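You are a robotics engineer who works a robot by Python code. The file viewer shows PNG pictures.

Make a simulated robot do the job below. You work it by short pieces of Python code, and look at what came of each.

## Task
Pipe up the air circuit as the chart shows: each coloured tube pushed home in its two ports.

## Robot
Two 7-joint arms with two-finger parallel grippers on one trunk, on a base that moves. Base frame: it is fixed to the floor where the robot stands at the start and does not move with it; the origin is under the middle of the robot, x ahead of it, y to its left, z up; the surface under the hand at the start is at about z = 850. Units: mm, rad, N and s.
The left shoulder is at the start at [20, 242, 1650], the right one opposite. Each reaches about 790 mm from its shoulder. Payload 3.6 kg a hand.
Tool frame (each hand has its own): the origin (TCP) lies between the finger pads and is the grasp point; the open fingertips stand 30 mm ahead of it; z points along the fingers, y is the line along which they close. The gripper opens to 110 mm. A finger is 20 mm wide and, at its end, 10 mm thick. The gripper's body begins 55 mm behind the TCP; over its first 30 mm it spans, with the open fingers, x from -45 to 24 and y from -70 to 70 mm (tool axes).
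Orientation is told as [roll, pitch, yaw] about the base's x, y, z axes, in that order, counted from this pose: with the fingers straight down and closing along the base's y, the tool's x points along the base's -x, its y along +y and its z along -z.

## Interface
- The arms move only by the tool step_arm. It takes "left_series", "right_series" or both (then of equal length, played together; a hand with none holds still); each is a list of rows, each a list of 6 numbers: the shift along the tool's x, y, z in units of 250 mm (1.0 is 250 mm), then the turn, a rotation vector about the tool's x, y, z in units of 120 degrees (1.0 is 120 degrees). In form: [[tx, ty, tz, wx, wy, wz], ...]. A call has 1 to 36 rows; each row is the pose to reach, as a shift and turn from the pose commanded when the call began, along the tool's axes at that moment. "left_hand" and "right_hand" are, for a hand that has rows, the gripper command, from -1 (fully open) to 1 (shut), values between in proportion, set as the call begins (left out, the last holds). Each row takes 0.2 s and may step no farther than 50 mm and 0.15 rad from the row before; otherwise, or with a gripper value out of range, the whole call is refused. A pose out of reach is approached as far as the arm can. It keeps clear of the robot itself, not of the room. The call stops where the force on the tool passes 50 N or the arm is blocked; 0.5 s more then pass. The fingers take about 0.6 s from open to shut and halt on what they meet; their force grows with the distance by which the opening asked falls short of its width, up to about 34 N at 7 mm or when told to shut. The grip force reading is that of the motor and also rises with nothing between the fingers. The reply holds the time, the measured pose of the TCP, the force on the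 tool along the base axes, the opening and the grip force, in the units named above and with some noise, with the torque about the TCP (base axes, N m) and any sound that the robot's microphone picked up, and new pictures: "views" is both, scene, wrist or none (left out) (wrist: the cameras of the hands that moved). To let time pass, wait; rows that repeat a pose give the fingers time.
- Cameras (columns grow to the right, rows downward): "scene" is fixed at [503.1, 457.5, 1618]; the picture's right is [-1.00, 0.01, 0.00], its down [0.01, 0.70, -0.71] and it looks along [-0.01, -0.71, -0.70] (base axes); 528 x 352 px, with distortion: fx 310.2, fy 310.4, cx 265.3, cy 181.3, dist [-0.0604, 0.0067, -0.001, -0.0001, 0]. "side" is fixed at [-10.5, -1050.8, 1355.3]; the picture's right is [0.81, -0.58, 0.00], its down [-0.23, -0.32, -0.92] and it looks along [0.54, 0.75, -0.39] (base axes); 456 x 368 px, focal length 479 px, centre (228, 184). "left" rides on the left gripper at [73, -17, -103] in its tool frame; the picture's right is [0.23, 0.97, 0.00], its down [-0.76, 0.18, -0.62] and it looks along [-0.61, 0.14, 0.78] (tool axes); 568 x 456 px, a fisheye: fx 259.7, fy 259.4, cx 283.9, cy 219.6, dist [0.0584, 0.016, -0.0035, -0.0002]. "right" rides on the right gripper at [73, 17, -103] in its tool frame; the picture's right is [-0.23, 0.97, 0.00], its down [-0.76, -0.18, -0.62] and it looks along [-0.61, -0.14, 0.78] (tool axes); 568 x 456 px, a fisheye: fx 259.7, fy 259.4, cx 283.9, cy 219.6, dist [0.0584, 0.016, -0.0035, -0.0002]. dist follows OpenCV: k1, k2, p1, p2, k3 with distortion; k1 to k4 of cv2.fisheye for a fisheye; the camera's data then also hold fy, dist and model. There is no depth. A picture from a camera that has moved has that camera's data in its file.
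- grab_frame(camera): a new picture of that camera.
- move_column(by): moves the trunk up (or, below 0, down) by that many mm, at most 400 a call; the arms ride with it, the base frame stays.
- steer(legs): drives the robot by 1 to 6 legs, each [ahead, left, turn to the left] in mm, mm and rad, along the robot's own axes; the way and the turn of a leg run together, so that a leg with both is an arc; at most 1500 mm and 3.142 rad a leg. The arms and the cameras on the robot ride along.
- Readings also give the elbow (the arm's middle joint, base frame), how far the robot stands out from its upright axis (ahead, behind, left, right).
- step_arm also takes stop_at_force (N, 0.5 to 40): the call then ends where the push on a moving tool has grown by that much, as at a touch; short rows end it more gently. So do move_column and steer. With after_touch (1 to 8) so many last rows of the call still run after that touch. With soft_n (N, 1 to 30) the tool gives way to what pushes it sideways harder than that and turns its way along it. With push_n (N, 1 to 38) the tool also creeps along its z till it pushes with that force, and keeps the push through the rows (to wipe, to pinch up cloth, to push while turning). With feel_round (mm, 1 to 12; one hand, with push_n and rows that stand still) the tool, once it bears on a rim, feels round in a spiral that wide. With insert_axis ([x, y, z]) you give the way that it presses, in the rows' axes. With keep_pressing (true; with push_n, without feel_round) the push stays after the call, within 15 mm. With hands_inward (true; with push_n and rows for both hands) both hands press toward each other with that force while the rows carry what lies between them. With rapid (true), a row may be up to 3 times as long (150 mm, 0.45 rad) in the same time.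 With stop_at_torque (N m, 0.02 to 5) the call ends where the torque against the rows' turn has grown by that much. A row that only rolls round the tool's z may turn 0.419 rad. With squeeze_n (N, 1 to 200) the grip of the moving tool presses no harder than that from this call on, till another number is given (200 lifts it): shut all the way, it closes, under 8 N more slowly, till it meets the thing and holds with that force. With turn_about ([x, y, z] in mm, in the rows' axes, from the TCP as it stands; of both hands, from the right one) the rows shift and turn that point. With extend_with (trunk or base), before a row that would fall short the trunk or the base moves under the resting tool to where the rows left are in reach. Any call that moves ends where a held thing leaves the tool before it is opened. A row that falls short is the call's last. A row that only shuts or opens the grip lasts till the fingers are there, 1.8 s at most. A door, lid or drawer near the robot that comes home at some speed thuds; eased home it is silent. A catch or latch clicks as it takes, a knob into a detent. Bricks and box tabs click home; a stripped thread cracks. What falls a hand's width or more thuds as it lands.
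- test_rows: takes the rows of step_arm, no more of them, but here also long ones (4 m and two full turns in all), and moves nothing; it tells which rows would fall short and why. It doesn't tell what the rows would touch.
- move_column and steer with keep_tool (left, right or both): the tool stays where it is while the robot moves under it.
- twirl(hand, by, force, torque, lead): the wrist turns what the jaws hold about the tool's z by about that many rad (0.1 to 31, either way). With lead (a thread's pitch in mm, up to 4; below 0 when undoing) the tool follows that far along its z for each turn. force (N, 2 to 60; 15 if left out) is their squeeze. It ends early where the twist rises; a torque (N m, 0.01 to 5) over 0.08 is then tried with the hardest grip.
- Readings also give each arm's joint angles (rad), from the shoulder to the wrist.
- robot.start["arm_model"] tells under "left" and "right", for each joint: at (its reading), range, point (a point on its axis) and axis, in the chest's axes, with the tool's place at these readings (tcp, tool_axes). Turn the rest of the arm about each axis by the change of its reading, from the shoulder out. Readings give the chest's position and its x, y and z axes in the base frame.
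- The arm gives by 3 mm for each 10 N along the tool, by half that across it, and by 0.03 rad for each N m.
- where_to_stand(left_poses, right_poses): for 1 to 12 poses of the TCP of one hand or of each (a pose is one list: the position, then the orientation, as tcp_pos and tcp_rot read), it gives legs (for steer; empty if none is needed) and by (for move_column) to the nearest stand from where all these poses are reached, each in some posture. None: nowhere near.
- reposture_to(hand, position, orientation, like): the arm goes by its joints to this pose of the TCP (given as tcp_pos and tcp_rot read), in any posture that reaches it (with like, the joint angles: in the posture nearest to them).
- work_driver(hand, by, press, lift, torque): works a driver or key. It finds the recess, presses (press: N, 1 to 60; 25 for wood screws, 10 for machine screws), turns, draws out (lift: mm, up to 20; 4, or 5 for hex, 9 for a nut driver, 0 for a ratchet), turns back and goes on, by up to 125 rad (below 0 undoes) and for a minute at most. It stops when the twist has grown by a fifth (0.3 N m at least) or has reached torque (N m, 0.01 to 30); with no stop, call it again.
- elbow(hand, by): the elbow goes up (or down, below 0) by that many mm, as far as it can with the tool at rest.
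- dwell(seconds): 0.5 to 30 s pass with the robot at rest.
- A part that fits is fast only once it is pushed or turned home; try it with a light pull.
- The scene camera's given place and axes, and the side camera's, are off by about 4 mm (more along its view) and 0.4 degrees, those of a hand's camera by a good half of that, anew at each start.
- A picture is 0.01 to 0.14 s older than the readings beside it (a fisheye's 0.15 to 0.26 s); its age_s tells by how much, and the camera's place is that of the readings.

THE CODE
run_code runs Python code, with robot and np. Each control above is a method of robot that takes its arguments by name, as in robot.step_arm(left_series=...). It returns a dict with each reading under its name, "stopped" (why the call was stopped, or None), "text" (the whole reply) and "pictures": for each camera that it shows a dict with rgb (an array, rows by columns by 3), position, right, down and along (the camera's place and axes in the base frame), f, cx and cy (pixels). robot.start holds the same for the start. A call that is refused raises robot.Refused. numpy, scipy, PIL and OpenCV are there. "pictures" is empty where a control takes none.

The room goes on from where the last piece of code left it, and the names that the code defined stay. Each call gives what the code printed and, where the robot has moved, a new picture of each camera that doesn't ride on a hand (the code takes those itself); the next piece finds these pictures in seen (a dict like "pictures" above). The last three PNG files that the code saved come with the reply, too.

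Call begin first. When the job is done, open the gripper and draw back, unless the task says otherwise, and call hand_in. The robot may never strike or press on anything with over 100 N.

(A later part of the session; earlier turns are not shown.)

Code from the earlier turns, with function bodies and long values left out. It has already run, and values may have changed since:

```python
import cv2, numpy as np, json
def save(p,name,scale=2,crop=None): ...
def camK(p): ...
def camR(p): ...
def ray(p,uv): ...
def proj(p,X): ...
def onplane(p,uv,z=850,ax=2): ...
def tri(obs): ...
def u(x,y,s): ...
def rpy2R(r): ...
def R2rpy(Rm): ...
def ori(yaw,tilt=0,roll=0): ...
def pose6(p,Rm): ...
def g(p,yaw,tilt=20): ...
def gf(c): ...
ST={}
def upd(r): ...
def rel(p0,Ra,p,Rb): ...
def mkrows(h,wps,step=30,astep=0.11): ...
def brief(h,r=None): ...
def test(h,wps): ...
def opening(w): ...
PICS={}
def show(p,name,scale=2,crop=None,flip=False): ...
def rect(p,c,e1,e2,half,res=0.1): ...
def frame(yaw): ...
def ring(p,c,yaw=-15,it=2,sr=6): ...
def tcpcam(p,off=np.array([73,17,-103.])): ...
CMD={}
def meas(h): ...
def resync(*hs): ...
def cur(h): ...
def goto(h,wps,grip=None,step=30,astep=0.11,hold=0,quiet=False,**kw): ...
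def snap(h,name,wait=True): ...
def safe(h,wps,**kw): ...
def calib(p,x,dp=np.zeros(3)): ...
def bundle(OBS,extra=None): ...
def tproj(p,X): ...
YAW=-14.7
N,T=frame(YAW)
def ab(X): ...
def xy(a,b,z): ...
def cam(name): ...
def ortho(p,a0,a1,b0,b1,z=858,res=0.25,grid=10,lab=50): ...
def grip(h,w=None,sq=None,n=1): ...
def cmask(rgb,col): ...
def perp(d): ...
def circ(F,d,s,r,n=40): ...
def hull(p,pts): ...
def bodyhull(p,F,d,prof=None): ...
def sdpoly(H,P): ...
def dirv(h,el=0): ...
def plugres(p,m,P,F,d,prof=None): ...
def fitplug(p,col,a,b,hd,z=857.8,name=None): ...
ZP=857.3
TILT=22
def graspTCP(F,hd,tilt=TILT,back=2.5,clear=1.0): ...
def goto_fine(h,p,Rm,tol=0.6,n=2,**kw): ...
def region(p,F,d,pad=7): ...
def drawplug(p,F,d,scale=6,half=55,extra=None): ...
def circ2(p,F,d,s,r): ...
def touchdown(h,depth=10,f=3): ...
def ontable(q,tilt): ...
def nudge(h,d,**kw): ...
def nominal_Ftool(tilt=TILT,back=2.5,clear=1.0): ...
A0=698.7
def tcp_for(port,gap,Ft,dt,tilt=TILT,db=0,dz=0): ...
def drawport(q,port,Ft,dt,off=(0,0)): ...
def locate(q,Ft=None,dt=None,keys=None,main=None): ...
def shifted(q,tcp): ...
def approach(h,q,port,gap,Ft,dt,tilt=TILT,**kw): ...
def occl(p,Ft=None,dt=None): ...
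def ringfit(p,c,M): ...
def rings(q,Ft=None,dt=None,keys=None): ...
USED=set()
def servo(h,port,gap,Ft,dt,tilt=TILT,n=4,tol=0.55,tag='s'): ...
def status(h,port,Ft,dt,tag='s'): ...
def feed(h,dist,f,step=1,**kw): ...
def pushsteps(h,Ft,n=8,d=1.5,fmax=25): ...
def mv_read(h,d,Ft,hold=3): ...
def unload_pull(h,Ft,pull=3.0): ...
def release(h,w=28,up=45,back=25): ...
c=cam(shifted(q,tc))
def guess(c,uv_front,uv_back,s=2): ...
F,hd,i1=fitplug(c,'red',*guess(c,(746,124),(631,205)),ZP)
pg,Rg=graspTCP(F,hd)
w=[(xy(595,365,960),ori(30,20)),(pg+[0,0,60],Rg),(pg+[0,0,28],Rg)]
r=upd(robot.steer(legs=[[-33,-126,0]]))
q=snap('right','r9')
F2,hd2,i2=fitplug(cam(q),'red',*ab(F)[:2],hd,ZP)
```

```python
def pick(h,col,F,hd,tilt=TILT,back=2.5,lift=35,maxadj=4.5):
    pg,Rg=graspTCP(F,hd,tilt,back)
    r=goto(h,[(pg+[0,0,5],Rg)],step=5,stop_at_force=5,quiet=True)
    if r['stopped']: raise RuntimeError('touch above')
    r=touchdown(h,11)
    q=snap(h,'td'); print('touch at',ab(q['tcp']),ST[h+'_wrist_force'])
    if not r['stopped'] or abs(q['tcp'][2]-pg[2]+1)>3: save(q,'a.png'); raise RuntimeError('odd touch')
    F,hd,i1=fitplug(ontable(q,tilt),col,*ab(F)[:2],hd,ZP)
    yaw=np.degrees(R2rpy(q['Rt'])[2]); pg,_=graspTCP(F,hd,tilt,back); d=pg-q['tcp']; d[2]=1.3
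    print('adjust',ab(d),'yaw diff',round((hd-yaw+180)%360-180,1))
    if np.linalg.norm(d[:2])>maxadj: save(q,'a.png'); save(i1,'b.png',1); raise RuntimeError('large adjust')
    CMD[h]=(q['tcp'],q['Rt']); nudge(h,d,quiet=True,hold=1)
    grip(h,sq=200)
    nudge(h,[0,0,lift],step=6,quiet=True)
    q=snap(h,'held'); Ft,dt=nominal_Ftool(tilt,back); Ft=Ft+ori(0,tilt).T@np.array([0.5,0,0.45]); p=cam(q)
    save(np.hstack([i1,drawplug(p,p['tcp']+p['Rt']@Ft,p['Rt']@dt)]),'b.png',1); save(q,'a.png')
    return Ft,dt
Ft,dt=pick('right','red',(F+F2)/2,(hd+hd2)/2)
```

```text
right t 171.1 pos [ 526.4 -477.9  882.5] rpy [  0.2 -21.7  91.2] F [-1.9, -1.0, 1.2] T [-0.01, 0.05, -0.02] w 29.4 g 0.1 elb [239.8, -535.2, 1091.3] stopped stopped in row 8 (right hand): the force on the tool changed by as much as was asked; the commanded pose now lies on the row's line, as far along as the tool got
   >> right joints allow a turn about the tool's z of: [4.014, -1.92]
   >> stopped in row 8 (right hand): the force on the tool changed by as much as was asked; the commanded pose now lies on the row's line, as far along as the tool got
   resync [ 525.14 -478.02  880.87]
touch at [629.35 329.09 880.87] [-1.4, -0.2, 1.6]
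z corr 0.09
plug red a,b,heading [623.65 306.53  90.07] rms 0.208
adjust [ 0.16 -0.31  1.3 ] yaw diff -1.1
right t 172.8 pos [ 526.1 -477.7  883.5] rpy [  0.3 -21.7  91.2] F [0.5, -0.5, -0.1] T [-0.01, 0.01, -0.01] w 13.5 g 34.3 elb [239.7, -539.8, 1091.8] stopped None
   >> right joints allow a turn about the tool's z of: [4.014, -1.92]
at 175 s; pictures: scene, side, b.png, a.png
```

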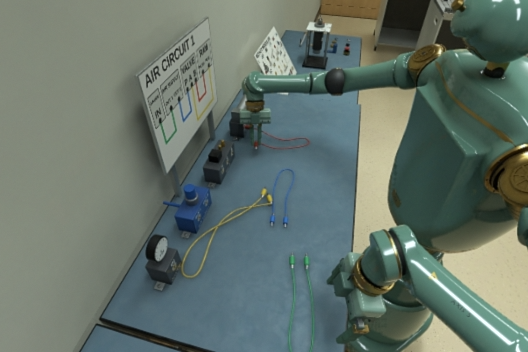

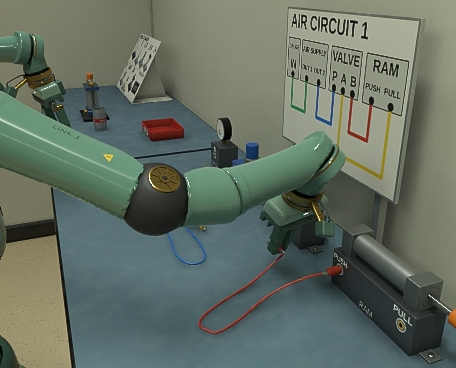

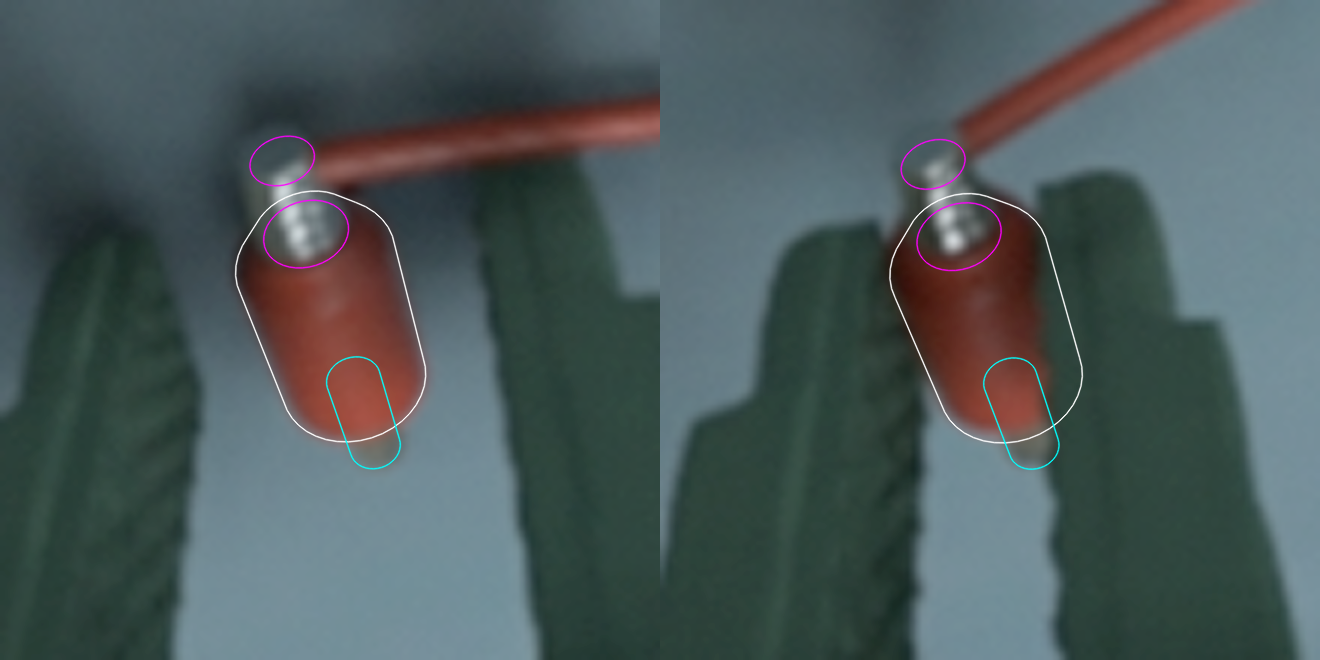

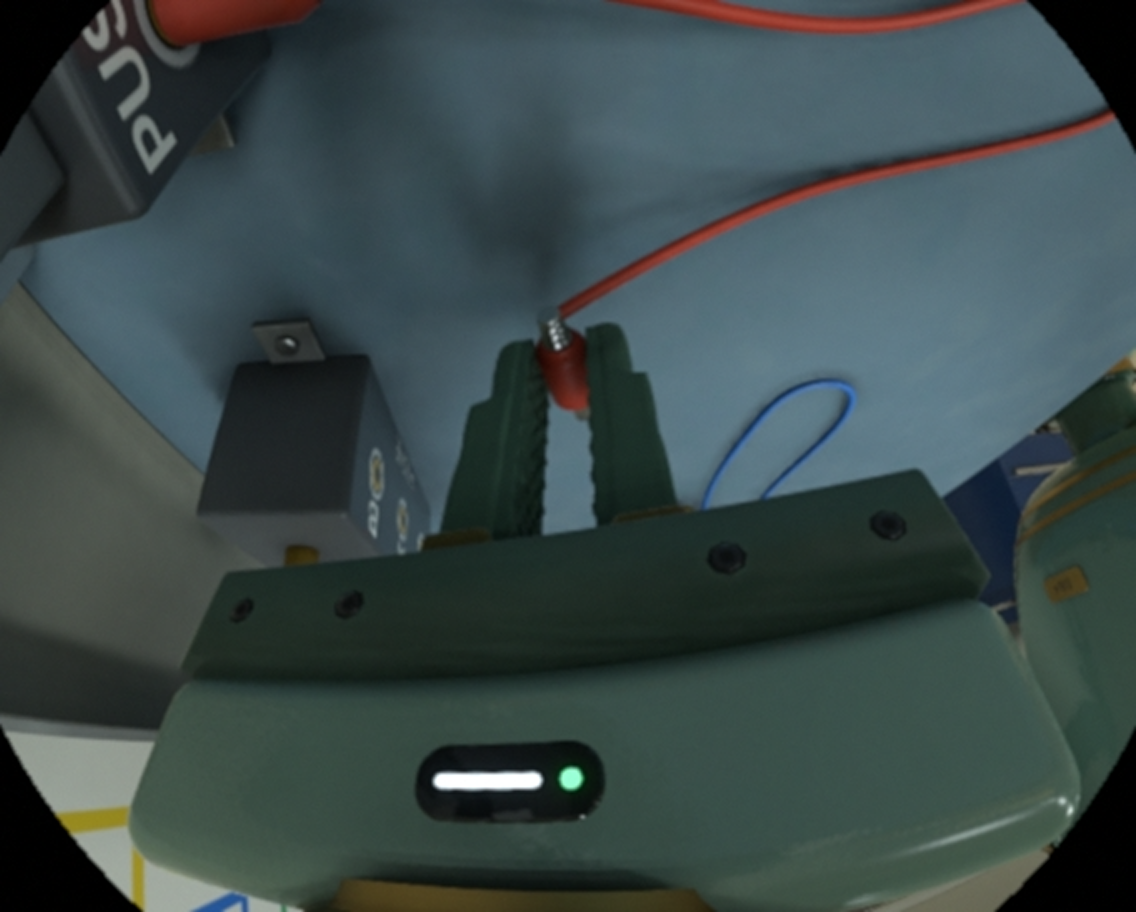

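```python
def inhand(q,col,tilt=TILT,back=2.5):
    p=cam(q); Ft0,dt=nominal_Ftool(tilt,back); Rn=ori(0,tilt); M=cmask(p['rgb'],col); O=occl(p)
    F0=p['tcp']+p['Rt']@Ft0; d=p['Rt']@dt; v=p['Rt']@Rn.T@np.array([1,0,0.5])
    P=region(p,F0,d,6); Pi=P.astype(int); P=P[O[Pi[:,1],Pi[:,0]]==0]
    c=proj(p,F0); P=P[P[:,1]>c[1]+2]; m=M[P[:,1].astype(int),P[:,0].astype(int)]
    ss=np.arange(-4,4.01,0.1); cs=[np.mean(plugres(p,m,P,F0+s*v,d)**2) for s in ss]; s=ss[int(np.argmin(cs))]
    print('in-hand shift',round(s,2),'rms',round(min(cs)**.5,3),len(P))
    return Ft0+Rn.T@np.array([1,0,0.5])*s,dt
inhand(PICS['r6'],'red')
Ft,dt=inhand(PICS['held'],'red')
p0,R_=cur('right')
w=[(xy(605,320,935),R_),(xy(600,280,935),ori(35,TILT)),(xy(610,245,925),ori(YAW,TILT)),tcp_for('B',22,Ft,dt,db=-6)]
safe('right',w,step=15)
q=snap('right','s0'); Ft,dt=inhand(q,'red'); approach('right',q,'B',4,Ft,dt)
q=servo('right','B',3,Ft,dt)
save(drawport(q,'B',Ft,dt),'b.png',1); save(q,'a.png')
```

```text
in-hand shift 0.9 rms 0.086 224
in-hand shift -0.5 rms 0.101 230
right t 179.9 pos [ 557.  -399.   915.2] rpy [  0.2 -22.2 -15. ] F [0.4, 0.0, 0.3] T [0.03, 0.0, 0.0] w 13.5 g 33.8 elb [238.6, -525.1, 1073.2] stopped None
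   >> right joints allow a turn about the tool's z of: [2.618, -4.538]
   err [ 1.55 -1.22 -0.4 ] [ 0.15 -0.28 -0.17]
in-hand shift -0.5 rms 0.127 218
  rings P [ 0.98 -0.9 ] u0.03 v1.00 | A [ 1.11 -0.78] u0.03 v0.90 | B [ 1.12 -0.74] u0.03 v0.53
  correction a,b,z [ 0.1  -1.08  0.7 ] cost 0.6
  tip now [677.66 244.12 889.75] axis [1. 0. 0.]
  rings P [ 0.99 -0.4 ] u0.03 v1.00 | A [ 0.85 -0.46] u0.04 v1.00 | B [ 0.71 -0.49] u0.04 v0.29
  correction a,b,z [-0.29 -0.73  0.64] cost 0.7
tip [694.23 249.75 890.3 ] error [ 1.47  0.35 -0.5 ] axis [ 1.  0. -0.]
  rings P [0.29 0.66] u0.03 v1.00 | A [0.11 0.63] u0.04 v1.00 | B [-0.14  0.67] u0.04 v0.29
  correction a,b,z [-0.61  0.07 -0.27] cost 0.3
tip [695.59 249.11 889.76] error [0.11 0.99 0.04] axis [ 1.  0. -0.]
  rings P [-0.93  0.51] u0.04 v1.00 | A [-1.16  0.48] u0.03 v1.00 | B [-1.48  0.43] u0.04 v0.27
  correction a,b,z [-0.78  1.35  0.04] cost 0.4
tip [696.25 250.07 890.27] error [-0.55  0.03 -0.47] axis [ 1.  0. -0.]
at 184 s; pictures: scene, side, b.png, a.png
```

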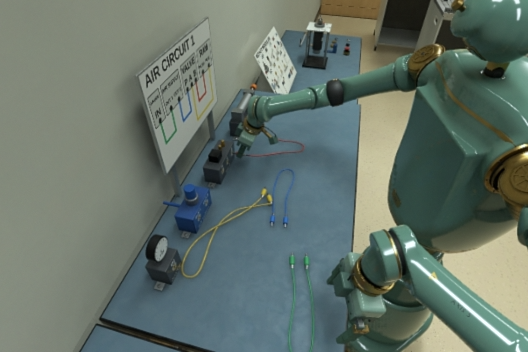

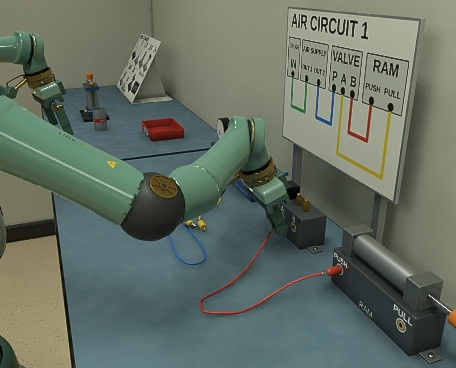

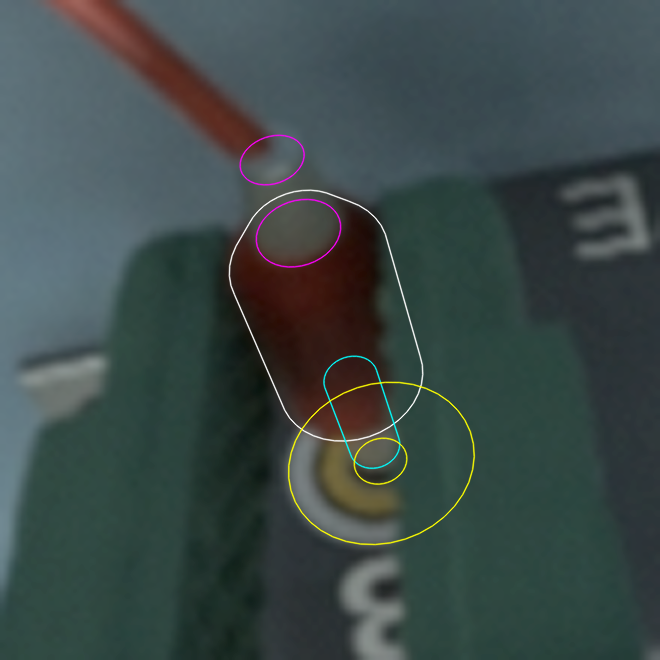

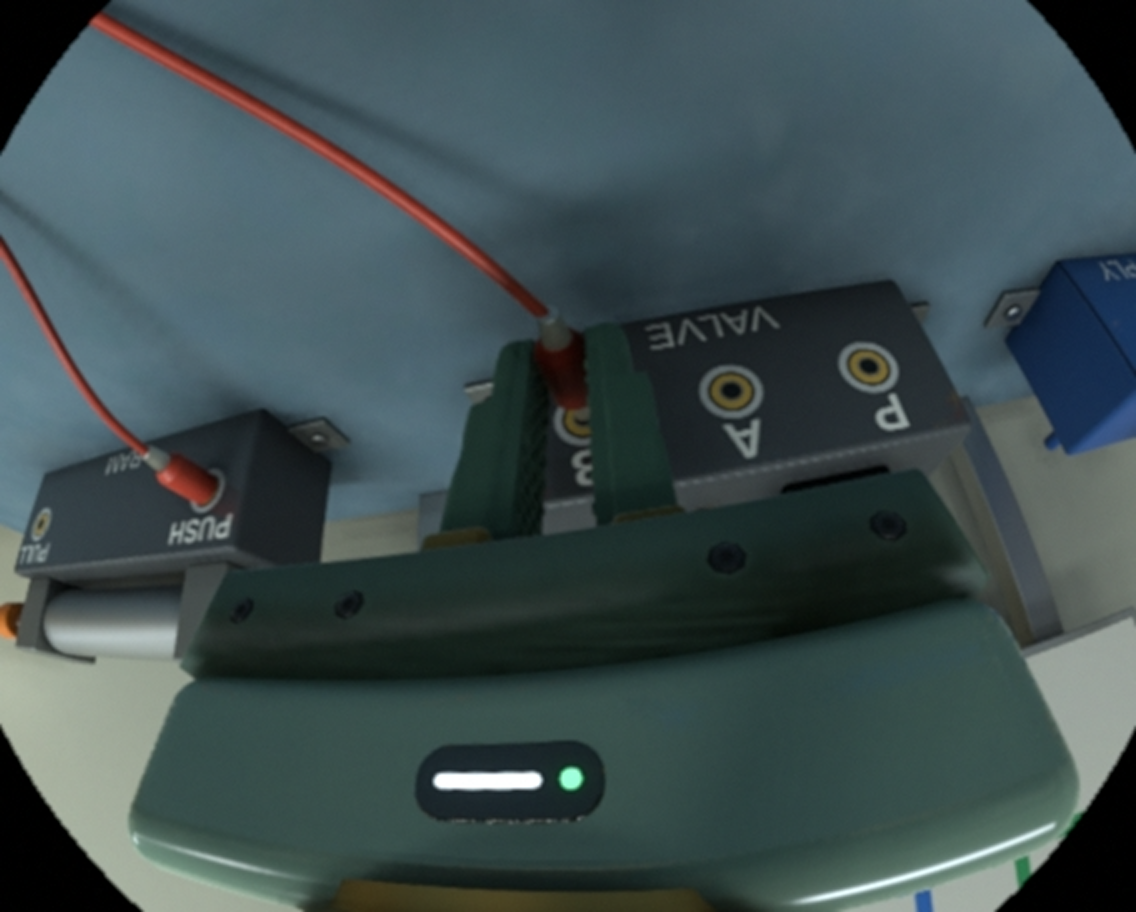

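```python
def insert(h,port,Ft,dt,fmax=21):
    r=feed(h,17,8,quiet=True)
    q=status(h,port,Ft,dt); gap=A0-N@(q['tcp']+q['Rt']@Ft)
    if gap>10.5:
        save(drawport(q,port,Ft,dt),'b.png',1); print('NOT IN'); return False
    pushsteps(h,Ft,n=10,d=1.5,fmax=fmax)
    q=status(h,port,Ft,dt); save(drawport(q,port,Ft,dt),'b.png',1); return True
insert('right','B',Ft,dt)
```

```text
right t 187.7 pos [ 583.8 -411.8  915.4] rpy [  0.3 -21.4 -14.5] F [-1.6, 1.1, -1.6] T [0.08, 0.13, 0.06] w 13.5 g 33.7 elb [251.0, -514.6, 1084.0] stopped stopped in row 16 (right hand): the force on the tool changed by as much as was asked; the commanded pose now lies on the row's line, as far along as the tool got
   >> right joints allow a turn about the tool's z of: [2.793, -4.363]
   >> stopped in row 16 (right hand): the force on the tool changed by as much as was asked; the commanded pose now lies on the row's line, as far along as the tool got
   resync [ 584.39 -412.38  915.89]
  rings P [1.47 0.63] u0.04 v1.00 | A [1.09 0.67] u0.03 v1.00
  correction a,b,z [-1.05 -0.79  0.1 ] cost 0.7
front face [692.34 250.02 889.78] gap to port face 6.4 force abz [-2.83 -1.74 -2.8 ] T [0.11, 0.1, 0.12] w 13.5 reading [691.5  249.77 890.  ]
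0 face(read) [691.44 249.89 890.04] cam [691.24 251.15 889.43] F [-4.35 -3.2  -3.1 ] T [0.11, 0.19, 0.09] w 13.5 []
1 face(read) [691.44 249.89 890.04] cam [691.28 250.93 889.43] F [-7.83 -1.46 -1.  ] T [0.13, 0.23, 0.08] w 13.5 []
2 face(read) [692.83 250.08 889.24] cam [694.77 250.45 890.21] F [-11.07  -0.41  -0.6 ] T [0.06, 0.31, 0.0] w 13.5 []
3 face(read) [693.05 250.08 889.24] cam [695.1  250.12 890.31] F [-12.43  -0.87  -0.7 ] T [0.09, 0.29, 0.05] w 13.5 []
4 face(read) [696.98 250.27 890.59] cam [695.98 250.64 890.55] F [-10.19  -2.19  -0.8 ] T [0.12, 0.29, 0.09] w 13.5 []
5 face(read) [697.69 250.64 890.59] cam [698.42 250.23 891.07] F [-10.19  -0.63  -0.7 ] T [0.09, 0.29, 0.03] w 13.5 ['heard: snap']
6 face(read) [697.93 250.67 890.72] cam [698.   250.07 890.2 ] F [-12.17  -1.87  -2.1 ] T [0.14, 0.3, 0.02] w 13.5 []
7 face(read) [697.84 250.63 890.67] cam [696.62 250.56 888.89] F [-19.38  -1.74  -2.5 ] T [0.18, 0.43, 0.03] w 13.5 []
8 face(read) [697.89 250.67 890.72] cam [697.58 250.52 889.47] F [-25.14   1.12  -0.7 ] T [0.17, 0.56, -0.01] w 13.5 []
  rings P [ 0.16 -0.83] u0.05 v1.00 | A [ 0.35 -0.84] u0.04 v1.00
  correction a,b,z [ 0.37 -0.41  0.52] cost 0.4
front face [697.92 250.02 889.99] gap to port face 0.8 force abz [-25.06  -0.15  -0.9 ] T [0.13, 0.52, 0.01] w 13.5 reading [697.89 250.67 890.72]
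at 199 s; pictures: scene, side, b.png
```

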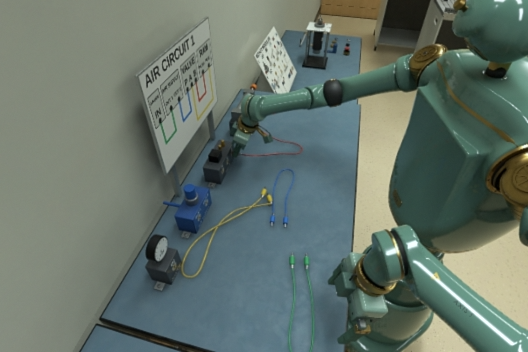

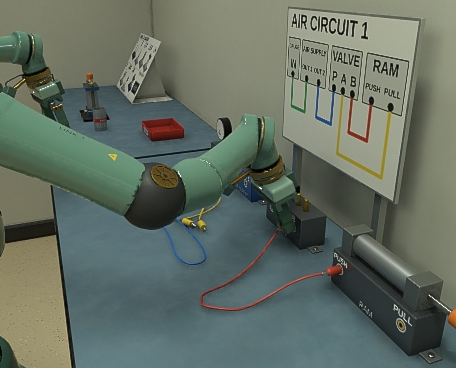

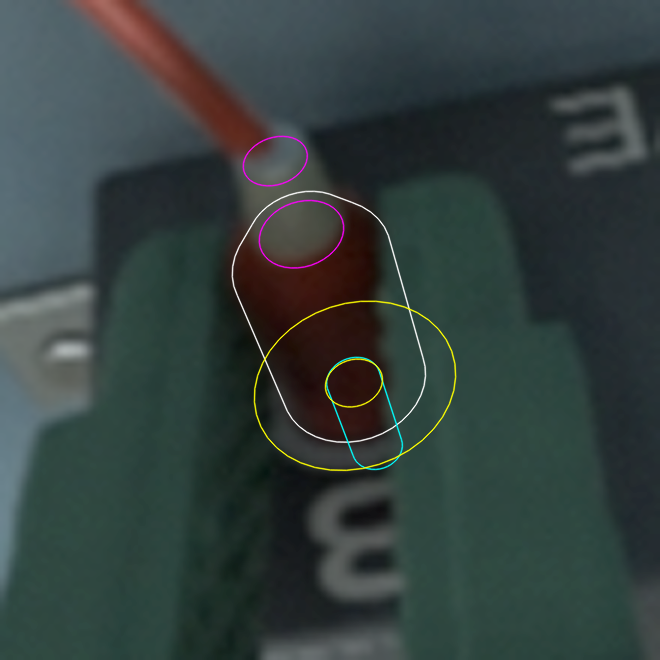

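```python
def finish(h,port,Ft,pull=3.0):
    Fo=ab(ST[h+'_wrist_force'])
    for i in range(8):
        if Fo[0]>pull: break
        Fo,r=mv_read(h,-N*max(1.0,min(5,(-Fo[0]+pull)/4.0)),Ft)
    mv_read(h,N*2.0,Ft)
    release(h); USED.add(port)
finish('right','B',Ft)
safe('right',[(xy(620,200,970),ori(YAW,15)),(xy(570,90,965),ori(YAW,5))],grip=opening(70))
q=snap('right','y1'); save(q,'a.png'); tc=locate(q); c=cam(shifted(q,tc))
save(ortho(c,400,700,-150,300,857,0.4,20,40),'b.png',1)
```

```text
face(read) [697.9  250.66 890.6 ] cam [697.84 249.87 889.26] F [-9.92 -2.36 -3.  ] w 13.5 []
  face(read) [697.91 250.59 890.6 ] cam [697.78 250.4  890.58] F [ 1.23 -2.8  -3.9 ] w 13.5 []
  face(read) [697.79 250.65 890.47] cam [697.45 251.19 889.88] F [ 2.15 -3.25 -1.9 ] w 13.5 []
  face(read) [697.8  250.64 890.46] cam [698.36 249.98 889.06] F [ 5.2  -3.43 -2.1 ] w 13.5 []
  face(read) [697.86 250.65 890.54] cam [698.64 251.19 890.05] F [ 0.94 -2.32 -3.6 ] w 13.5 []
right t 205.0 pos [ 588.5 -413.   914.9] rpy [  0.1 -21.8 -14.8] F [0.2, -0.5, 0.3] T [0.01, -0.04, -0.04] w 28.6 g 0.0 elb [251.0, -509.8, 1083.3] stopped None
   >> right joints allow a turn about the tool's z of: [2.793, -4.363]
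   err [ 1.48  1.62 -2.12] [-0.23 -0.47 -0.39]
right t 208.8 pos [ 529.  -231.1  965.4] rpy [ -0.3  -5.9 -15.2] F [-0.6, -0.4, -0.4] T [0.0, -0.02, 0.01] w 70.3 g 0.0 elb [301.2, -415.6, 1101.1] stopped None
   >> right joints allow a turn about the tool's z of: [1.047, -4.712]
   err [0.23 0.83 0.75] [-0.56 -0.78 -0.57]
  rings O1 [0.38 0.45] u0.04 v0.61 | P [ 0.71 -0.16] u0.04 v0.66
  correction a,b,z [ 0.25 -0.38 -0.39] cost 1.1
at 209 s; pictures: scene, side, a.png, b.png
```

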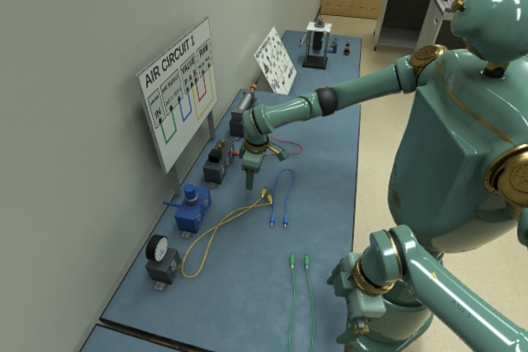

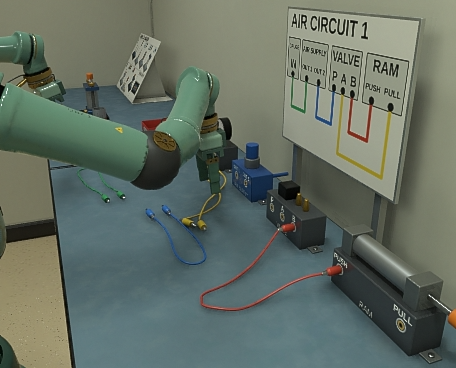

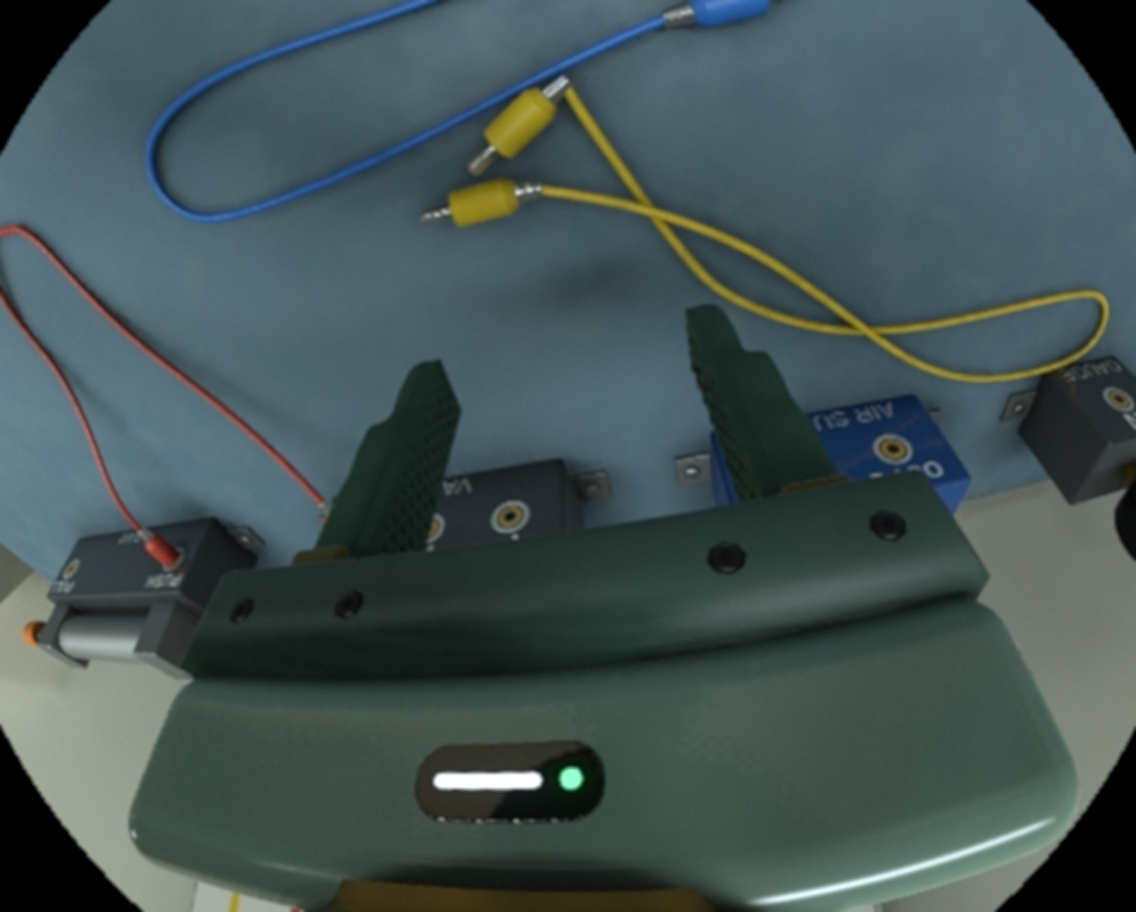

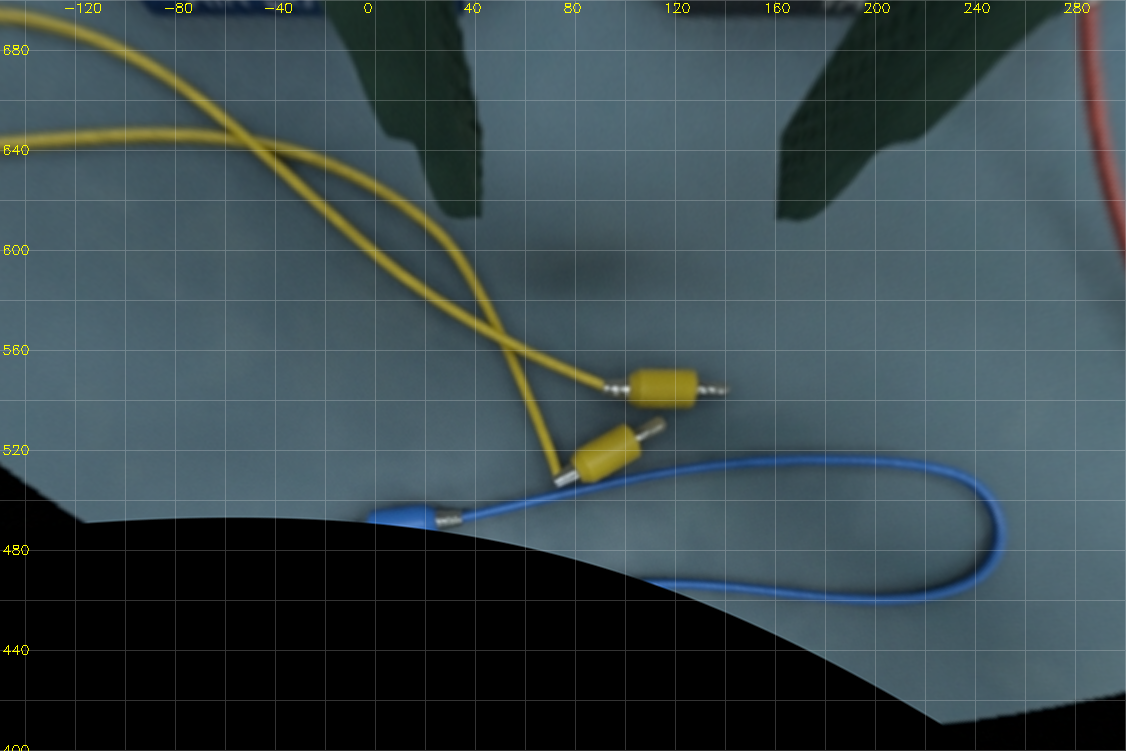

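```python
F,hd,i1=fitplug(c,'yellow',544.5,128,YAW-90,ZP)
Fb,hb,i2=fitplug(c,'yellow',524,103,YAW-60,ZP); print('other tip',ab(Fb+15*dirv(hb)))
Rv=ori(hd+180,0); pv=F+dirv(hd)*1.5; pv[2]=880.8
w=[(pv+[0,0,80],ori(30,0)),(pv+[0,0,60],Rv),(pv+[0,0,25],Rv)]
print(test('right',w+[(pv,Rv),(xy(590,160,900),ori(YAW+180,0))]))
safe('right',w,grip=opening(26),step=15)
q=snap('right','y2'); save(q,'a.png'); F2,hd2,i3=fitplug(cam(q),'yellow',*ab(F)[:2],hd,ZP)
Fb2,hb2,i4=fitplug(cam(q),'yellow',*ab(Fb)[:2],hb,ZP);print('other tip',ab(Fb2+15*dirv(hb2)),'tcp',ab(q['tcp']))
save(np.hstack([i1,i3]),'b.png',1)
```

```text
plug yellow a,b,heading [ 544.37  126.6  -104.85] rms 0.085
plug yellow a,b,heading [524.17 102.81 -75.68] rms 0.114
other tip [531.44 115.92 857.3 ]
right hand would fall short: row 26 (row 26: the arm would meet the robot's body; short by 1.0 mm and 0.977 rad; another posture of the arm reaches the last pose; with extend_with the robot looks for a place from which the rows are in reach)
right t 213.4 pos [ 498.2 -261.4  903. ] rpy [-0.5  0.3 74.7] F [0.0, -0.2, -0.8] T [-0.02, -0.01, 0.03] w 25.5 g 0.1 elb [267.3, -436.2, 1053.6] stopped None
   >> right joints allow a turn about the tool's z of: [2.793, -3.142]
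   err [ 1.56  0.94 -4.01] [-0.41 -0.42 -0.43]
plug yellow a,b,heading [ 544.01  127.46 -104.95] rms 0.062
plug yellow a,b,heading [ 507.11   81.45 -103.99] rms 0.075
other tip [507.3   96.45 857.3 ] tcp [545.42 126.78 902.01]
at 214 s; pictures: scene, side, a.png, b.png
```

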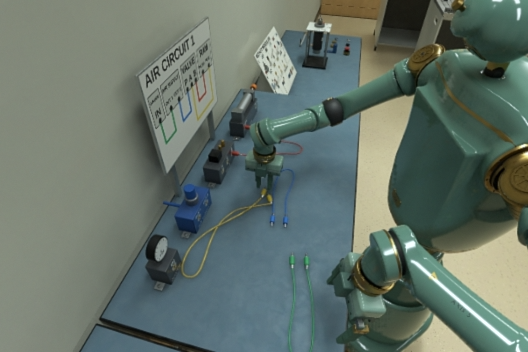

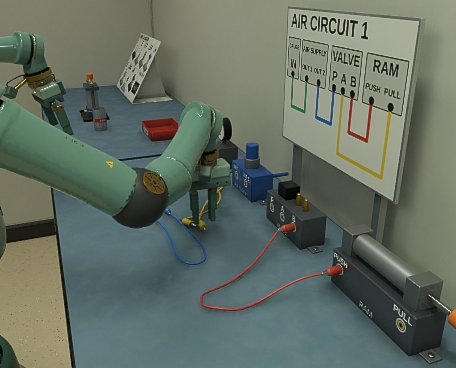

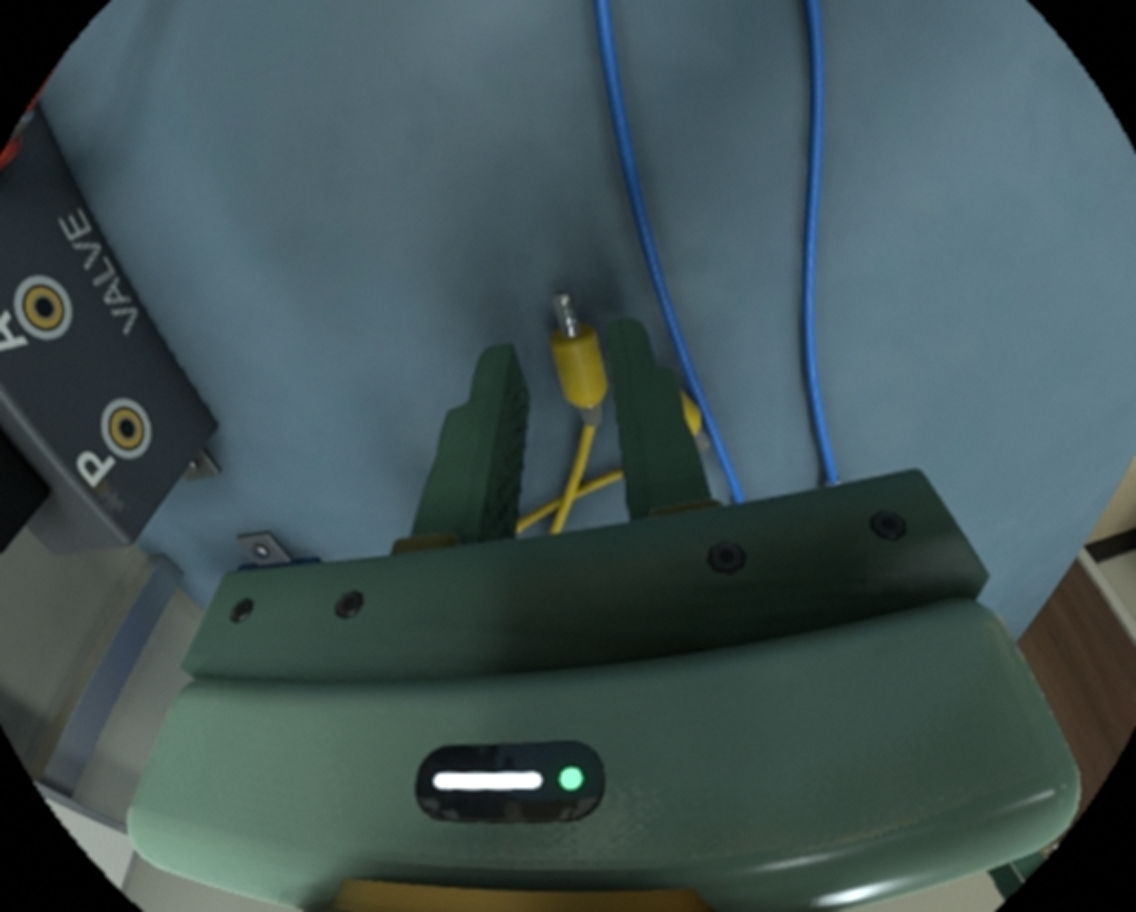

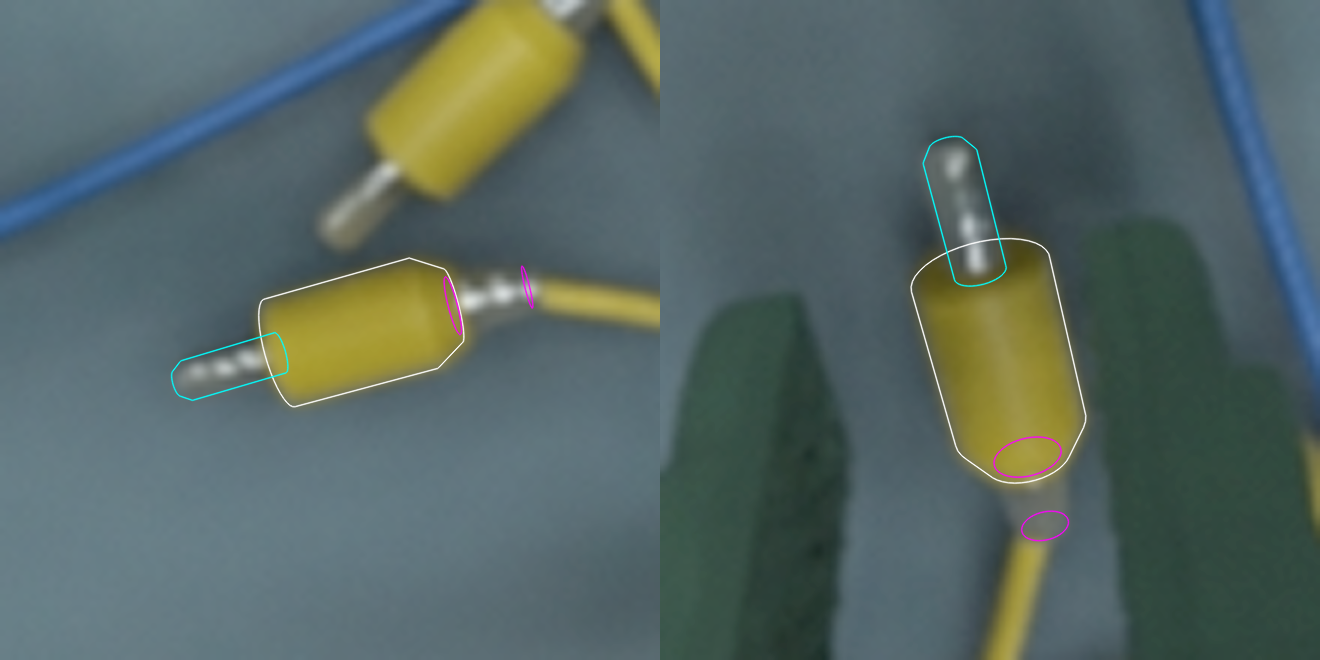

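```python
resync('right'); print(ST['right_joint angles'])
for yw in (100,120,135,150,165):
    for pos in [(560,170,905),(600,200,905),(560,330,905)]:
        print(yw,pos,test('right',[(xy(*pos),ori(yw,0))])[:150])
```

```text
[0.941, 0.284, -0.848, 1.354, 1.552, -2.224, 0.208]
100 (560, 170, 905) every row is in reach
100 (600, 200, 905) every row is in reach
100 (560, 330, 905) every row is in reach
120 (560, 170, 905) every row is in reach
120 (600, 200, 905) every row is in reach
120 (560, 330, 905) every row is in reach
135 (560, 170, 905) every row is in reach
135 (600, 200, 905) every row is in reach
135 (560, 330, 905) every row is in reach
150 (560, 170, 905) every row is in reach
150 (600, 200, 905) every row is in reach
150 (560, 330, 905) every row is in reach
165 (560, 170, 905) every row is in reach
165 (600, 200, 905) every row is in reach
165 (560, 330, 905) every row is in reach
at 214 s; pictures: scene, side
```

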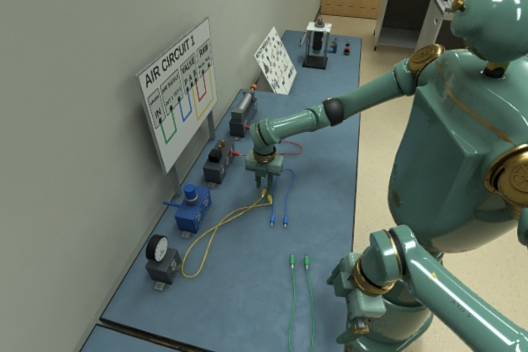

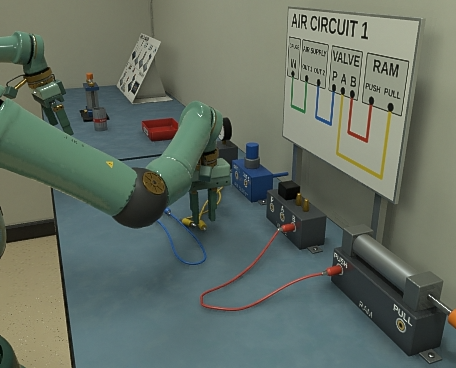

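```python
F=(F+F2)/2; Rv=ori(hd+180,0); pv=F+dirv(hd)*2.0; pv[2]=880.8
r=goto('right',[(pv+[0,0,4],Rv)],step=3,stop_at_force=4,quiet=True); assert not r['stopped']
r=touchdown('right',10); q=snap('right','y3'); print(ab(q['tcp'])); assert abs(q['tcp'][2]-879.8)<2.5
nudge('right',[0,0,1.3],quiet=True,hold=1); grip('right',sq=200)
p0,R_=cur('right'); zg=p0[2]
safe('right',[(p0+[0,0,25],R_),(xy(585,165,zg+25),ori(160,0))],step=8,astep=0.08)
q=snap('right','y4'); save(q,'a.png')
```

```text
right t 218.4 pos [ 495.3 -262.9  878.7] rpy [ 0.   0.1 75.1] F [-0.6, 0.0, 1.5] T [0.0, -0.02, -0.01] w 25.5 g 0.1 elb [260.5, -432.1, 1044.1] stopped stopped in row 9 (right hand): the force on the tool changed by as much as was asked; the commanded pose now lies on the row's line, as far along as the tool got
   >> right joints allow a turn about the tool's z of: [3.316, -3.142]
   >> stopped in row 9 (right hand): the force on the tool changed by as much as was asked; the commanded pose now lies on the row's line, as far along as the tool got
   resync [ 495.53 -262.52  880.05]
[545.17 128.92 879.63]
right t 220.4 pos [ 494.1 -261.6  882.7] rpy [-0.1  0.1 75. ] F [-0.1, -0.8, 0.4] T [0.03, 0.01, -0.03] w 13.2 g 33.7 elb [258.3, -430.3, 1046.3] stopped None
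   >> right joints allow a turn about the tool's z of: [3.316, -3.142]
right t 225.4 pos [ 523.9 -307.6  907.3] rpy [  0.    0.1 160.1] F [0.3, 1.1, -0.4] T [0.0, -0.01, -0.01] w 13.2 g 33.7 elb [273.5, -450.1, 1067.1] stopped None
   >> right joints allow a turn about the tool's z of: [4.363, -1.396]
   err [-0.93  0.06  0.87] [-0.02 -0.05  0.08]
at 226 s; pictures: scene, side, a.png
```

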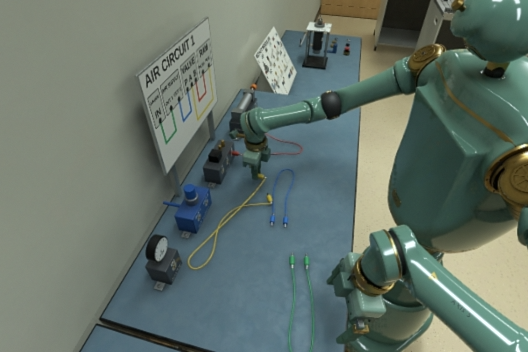

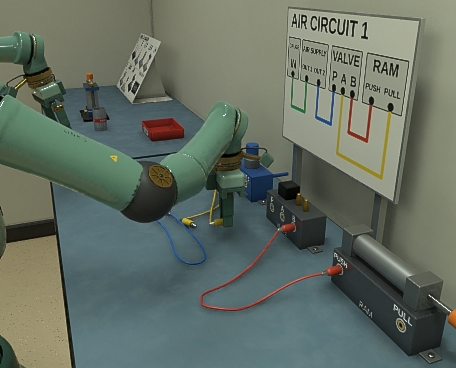

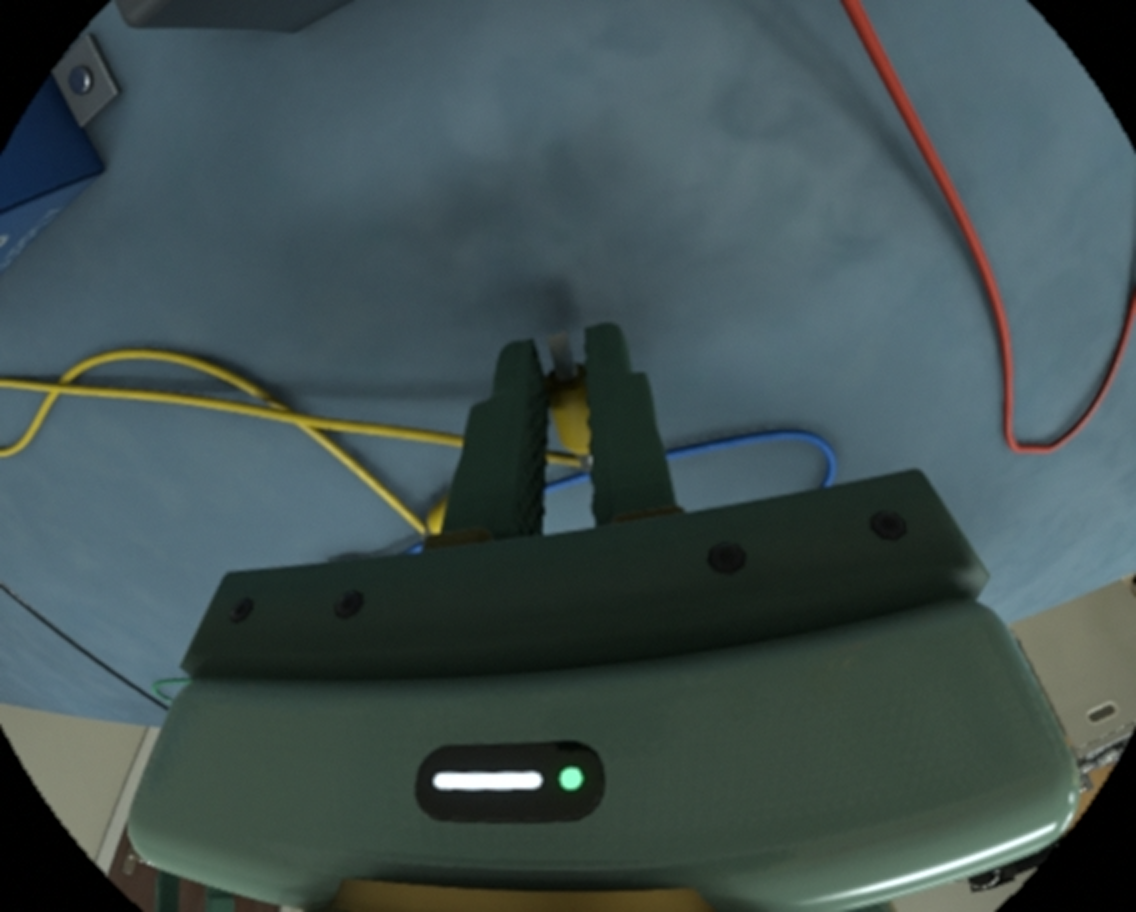

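```python
goto('right',[(xy(585,158,zg+4),ori(160,0))],step=6,quiet=True)
r=touchdown('right',8,2.5)
nudge('right',[0,0,1.0],quiet=True)
grip('right',30,200,3)
nudge('right',[0,0,60],step=10,quiet=True)
safe('right',[(xy(575,158,945),ori(70,0))],quiet=True)
safe('right',[(xy(570,158,935),ori(-20,15))],quiet=True)
q=snap('right','y5'); save(q,'a.png'); tc=locate(q); c=cam(shifted(q,tc))
F,hd,i1=fitplug(c,'yellow',583,158,-20,ZP,'b.png')
```

```text
right t 228.7 pos [ 525.6 -300.3  882.4] rpy [  0.    0.1 160. ] F [-0.3, 0.7, -0.3] T [-0.01, 0.05, -0.04] w 13.5 g 34.4 elb [271.7, -442.0, 1061.7] stopped stopped in row 6 (right hand): the force on the tool changed by as much as was asked; the commanded pose now lies on the row's line, as far along as the tool got
   >> right joints allow a turn about the tool's z of: [5.236, -1.396]
   >> stopped in row 6 (right hand): the force on the tool changed by as much as was asked; the commanded pose now lies on the row's line, as far along as the tool got
   resync [ 525.39 -301.16  882.55]
right t 230.1 pos [ 524.1 -300.6  883.3] rpy [  0.1   0.1 160. ] F [0.5, 0.8, -0.1] T [0.02, 0.01, -0.01] w 30.5 g 0.0 elb [271.2, -438.9, 1064.0] stopped None
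   >> right joints allow a turn about the tool's z of: [5.061, -1.396]
   err [-3.7  0.9 -0.1] [0. 0. 0.]
  rings O1 [0.37 1.4 ] u0.03 v1.00 | O2 [0.45 1.23] u0.02 v0.89 | A [0.98 0.57] u0.03 v0.31
  correction a,b,z [ 0.44 -0.63 -1.13] cost 2.7
plug yellow a,b,heading [580.9  157.59 -20.53] rms 0.064
at 239 s; pictures: scene, side, a.png, b.png
```

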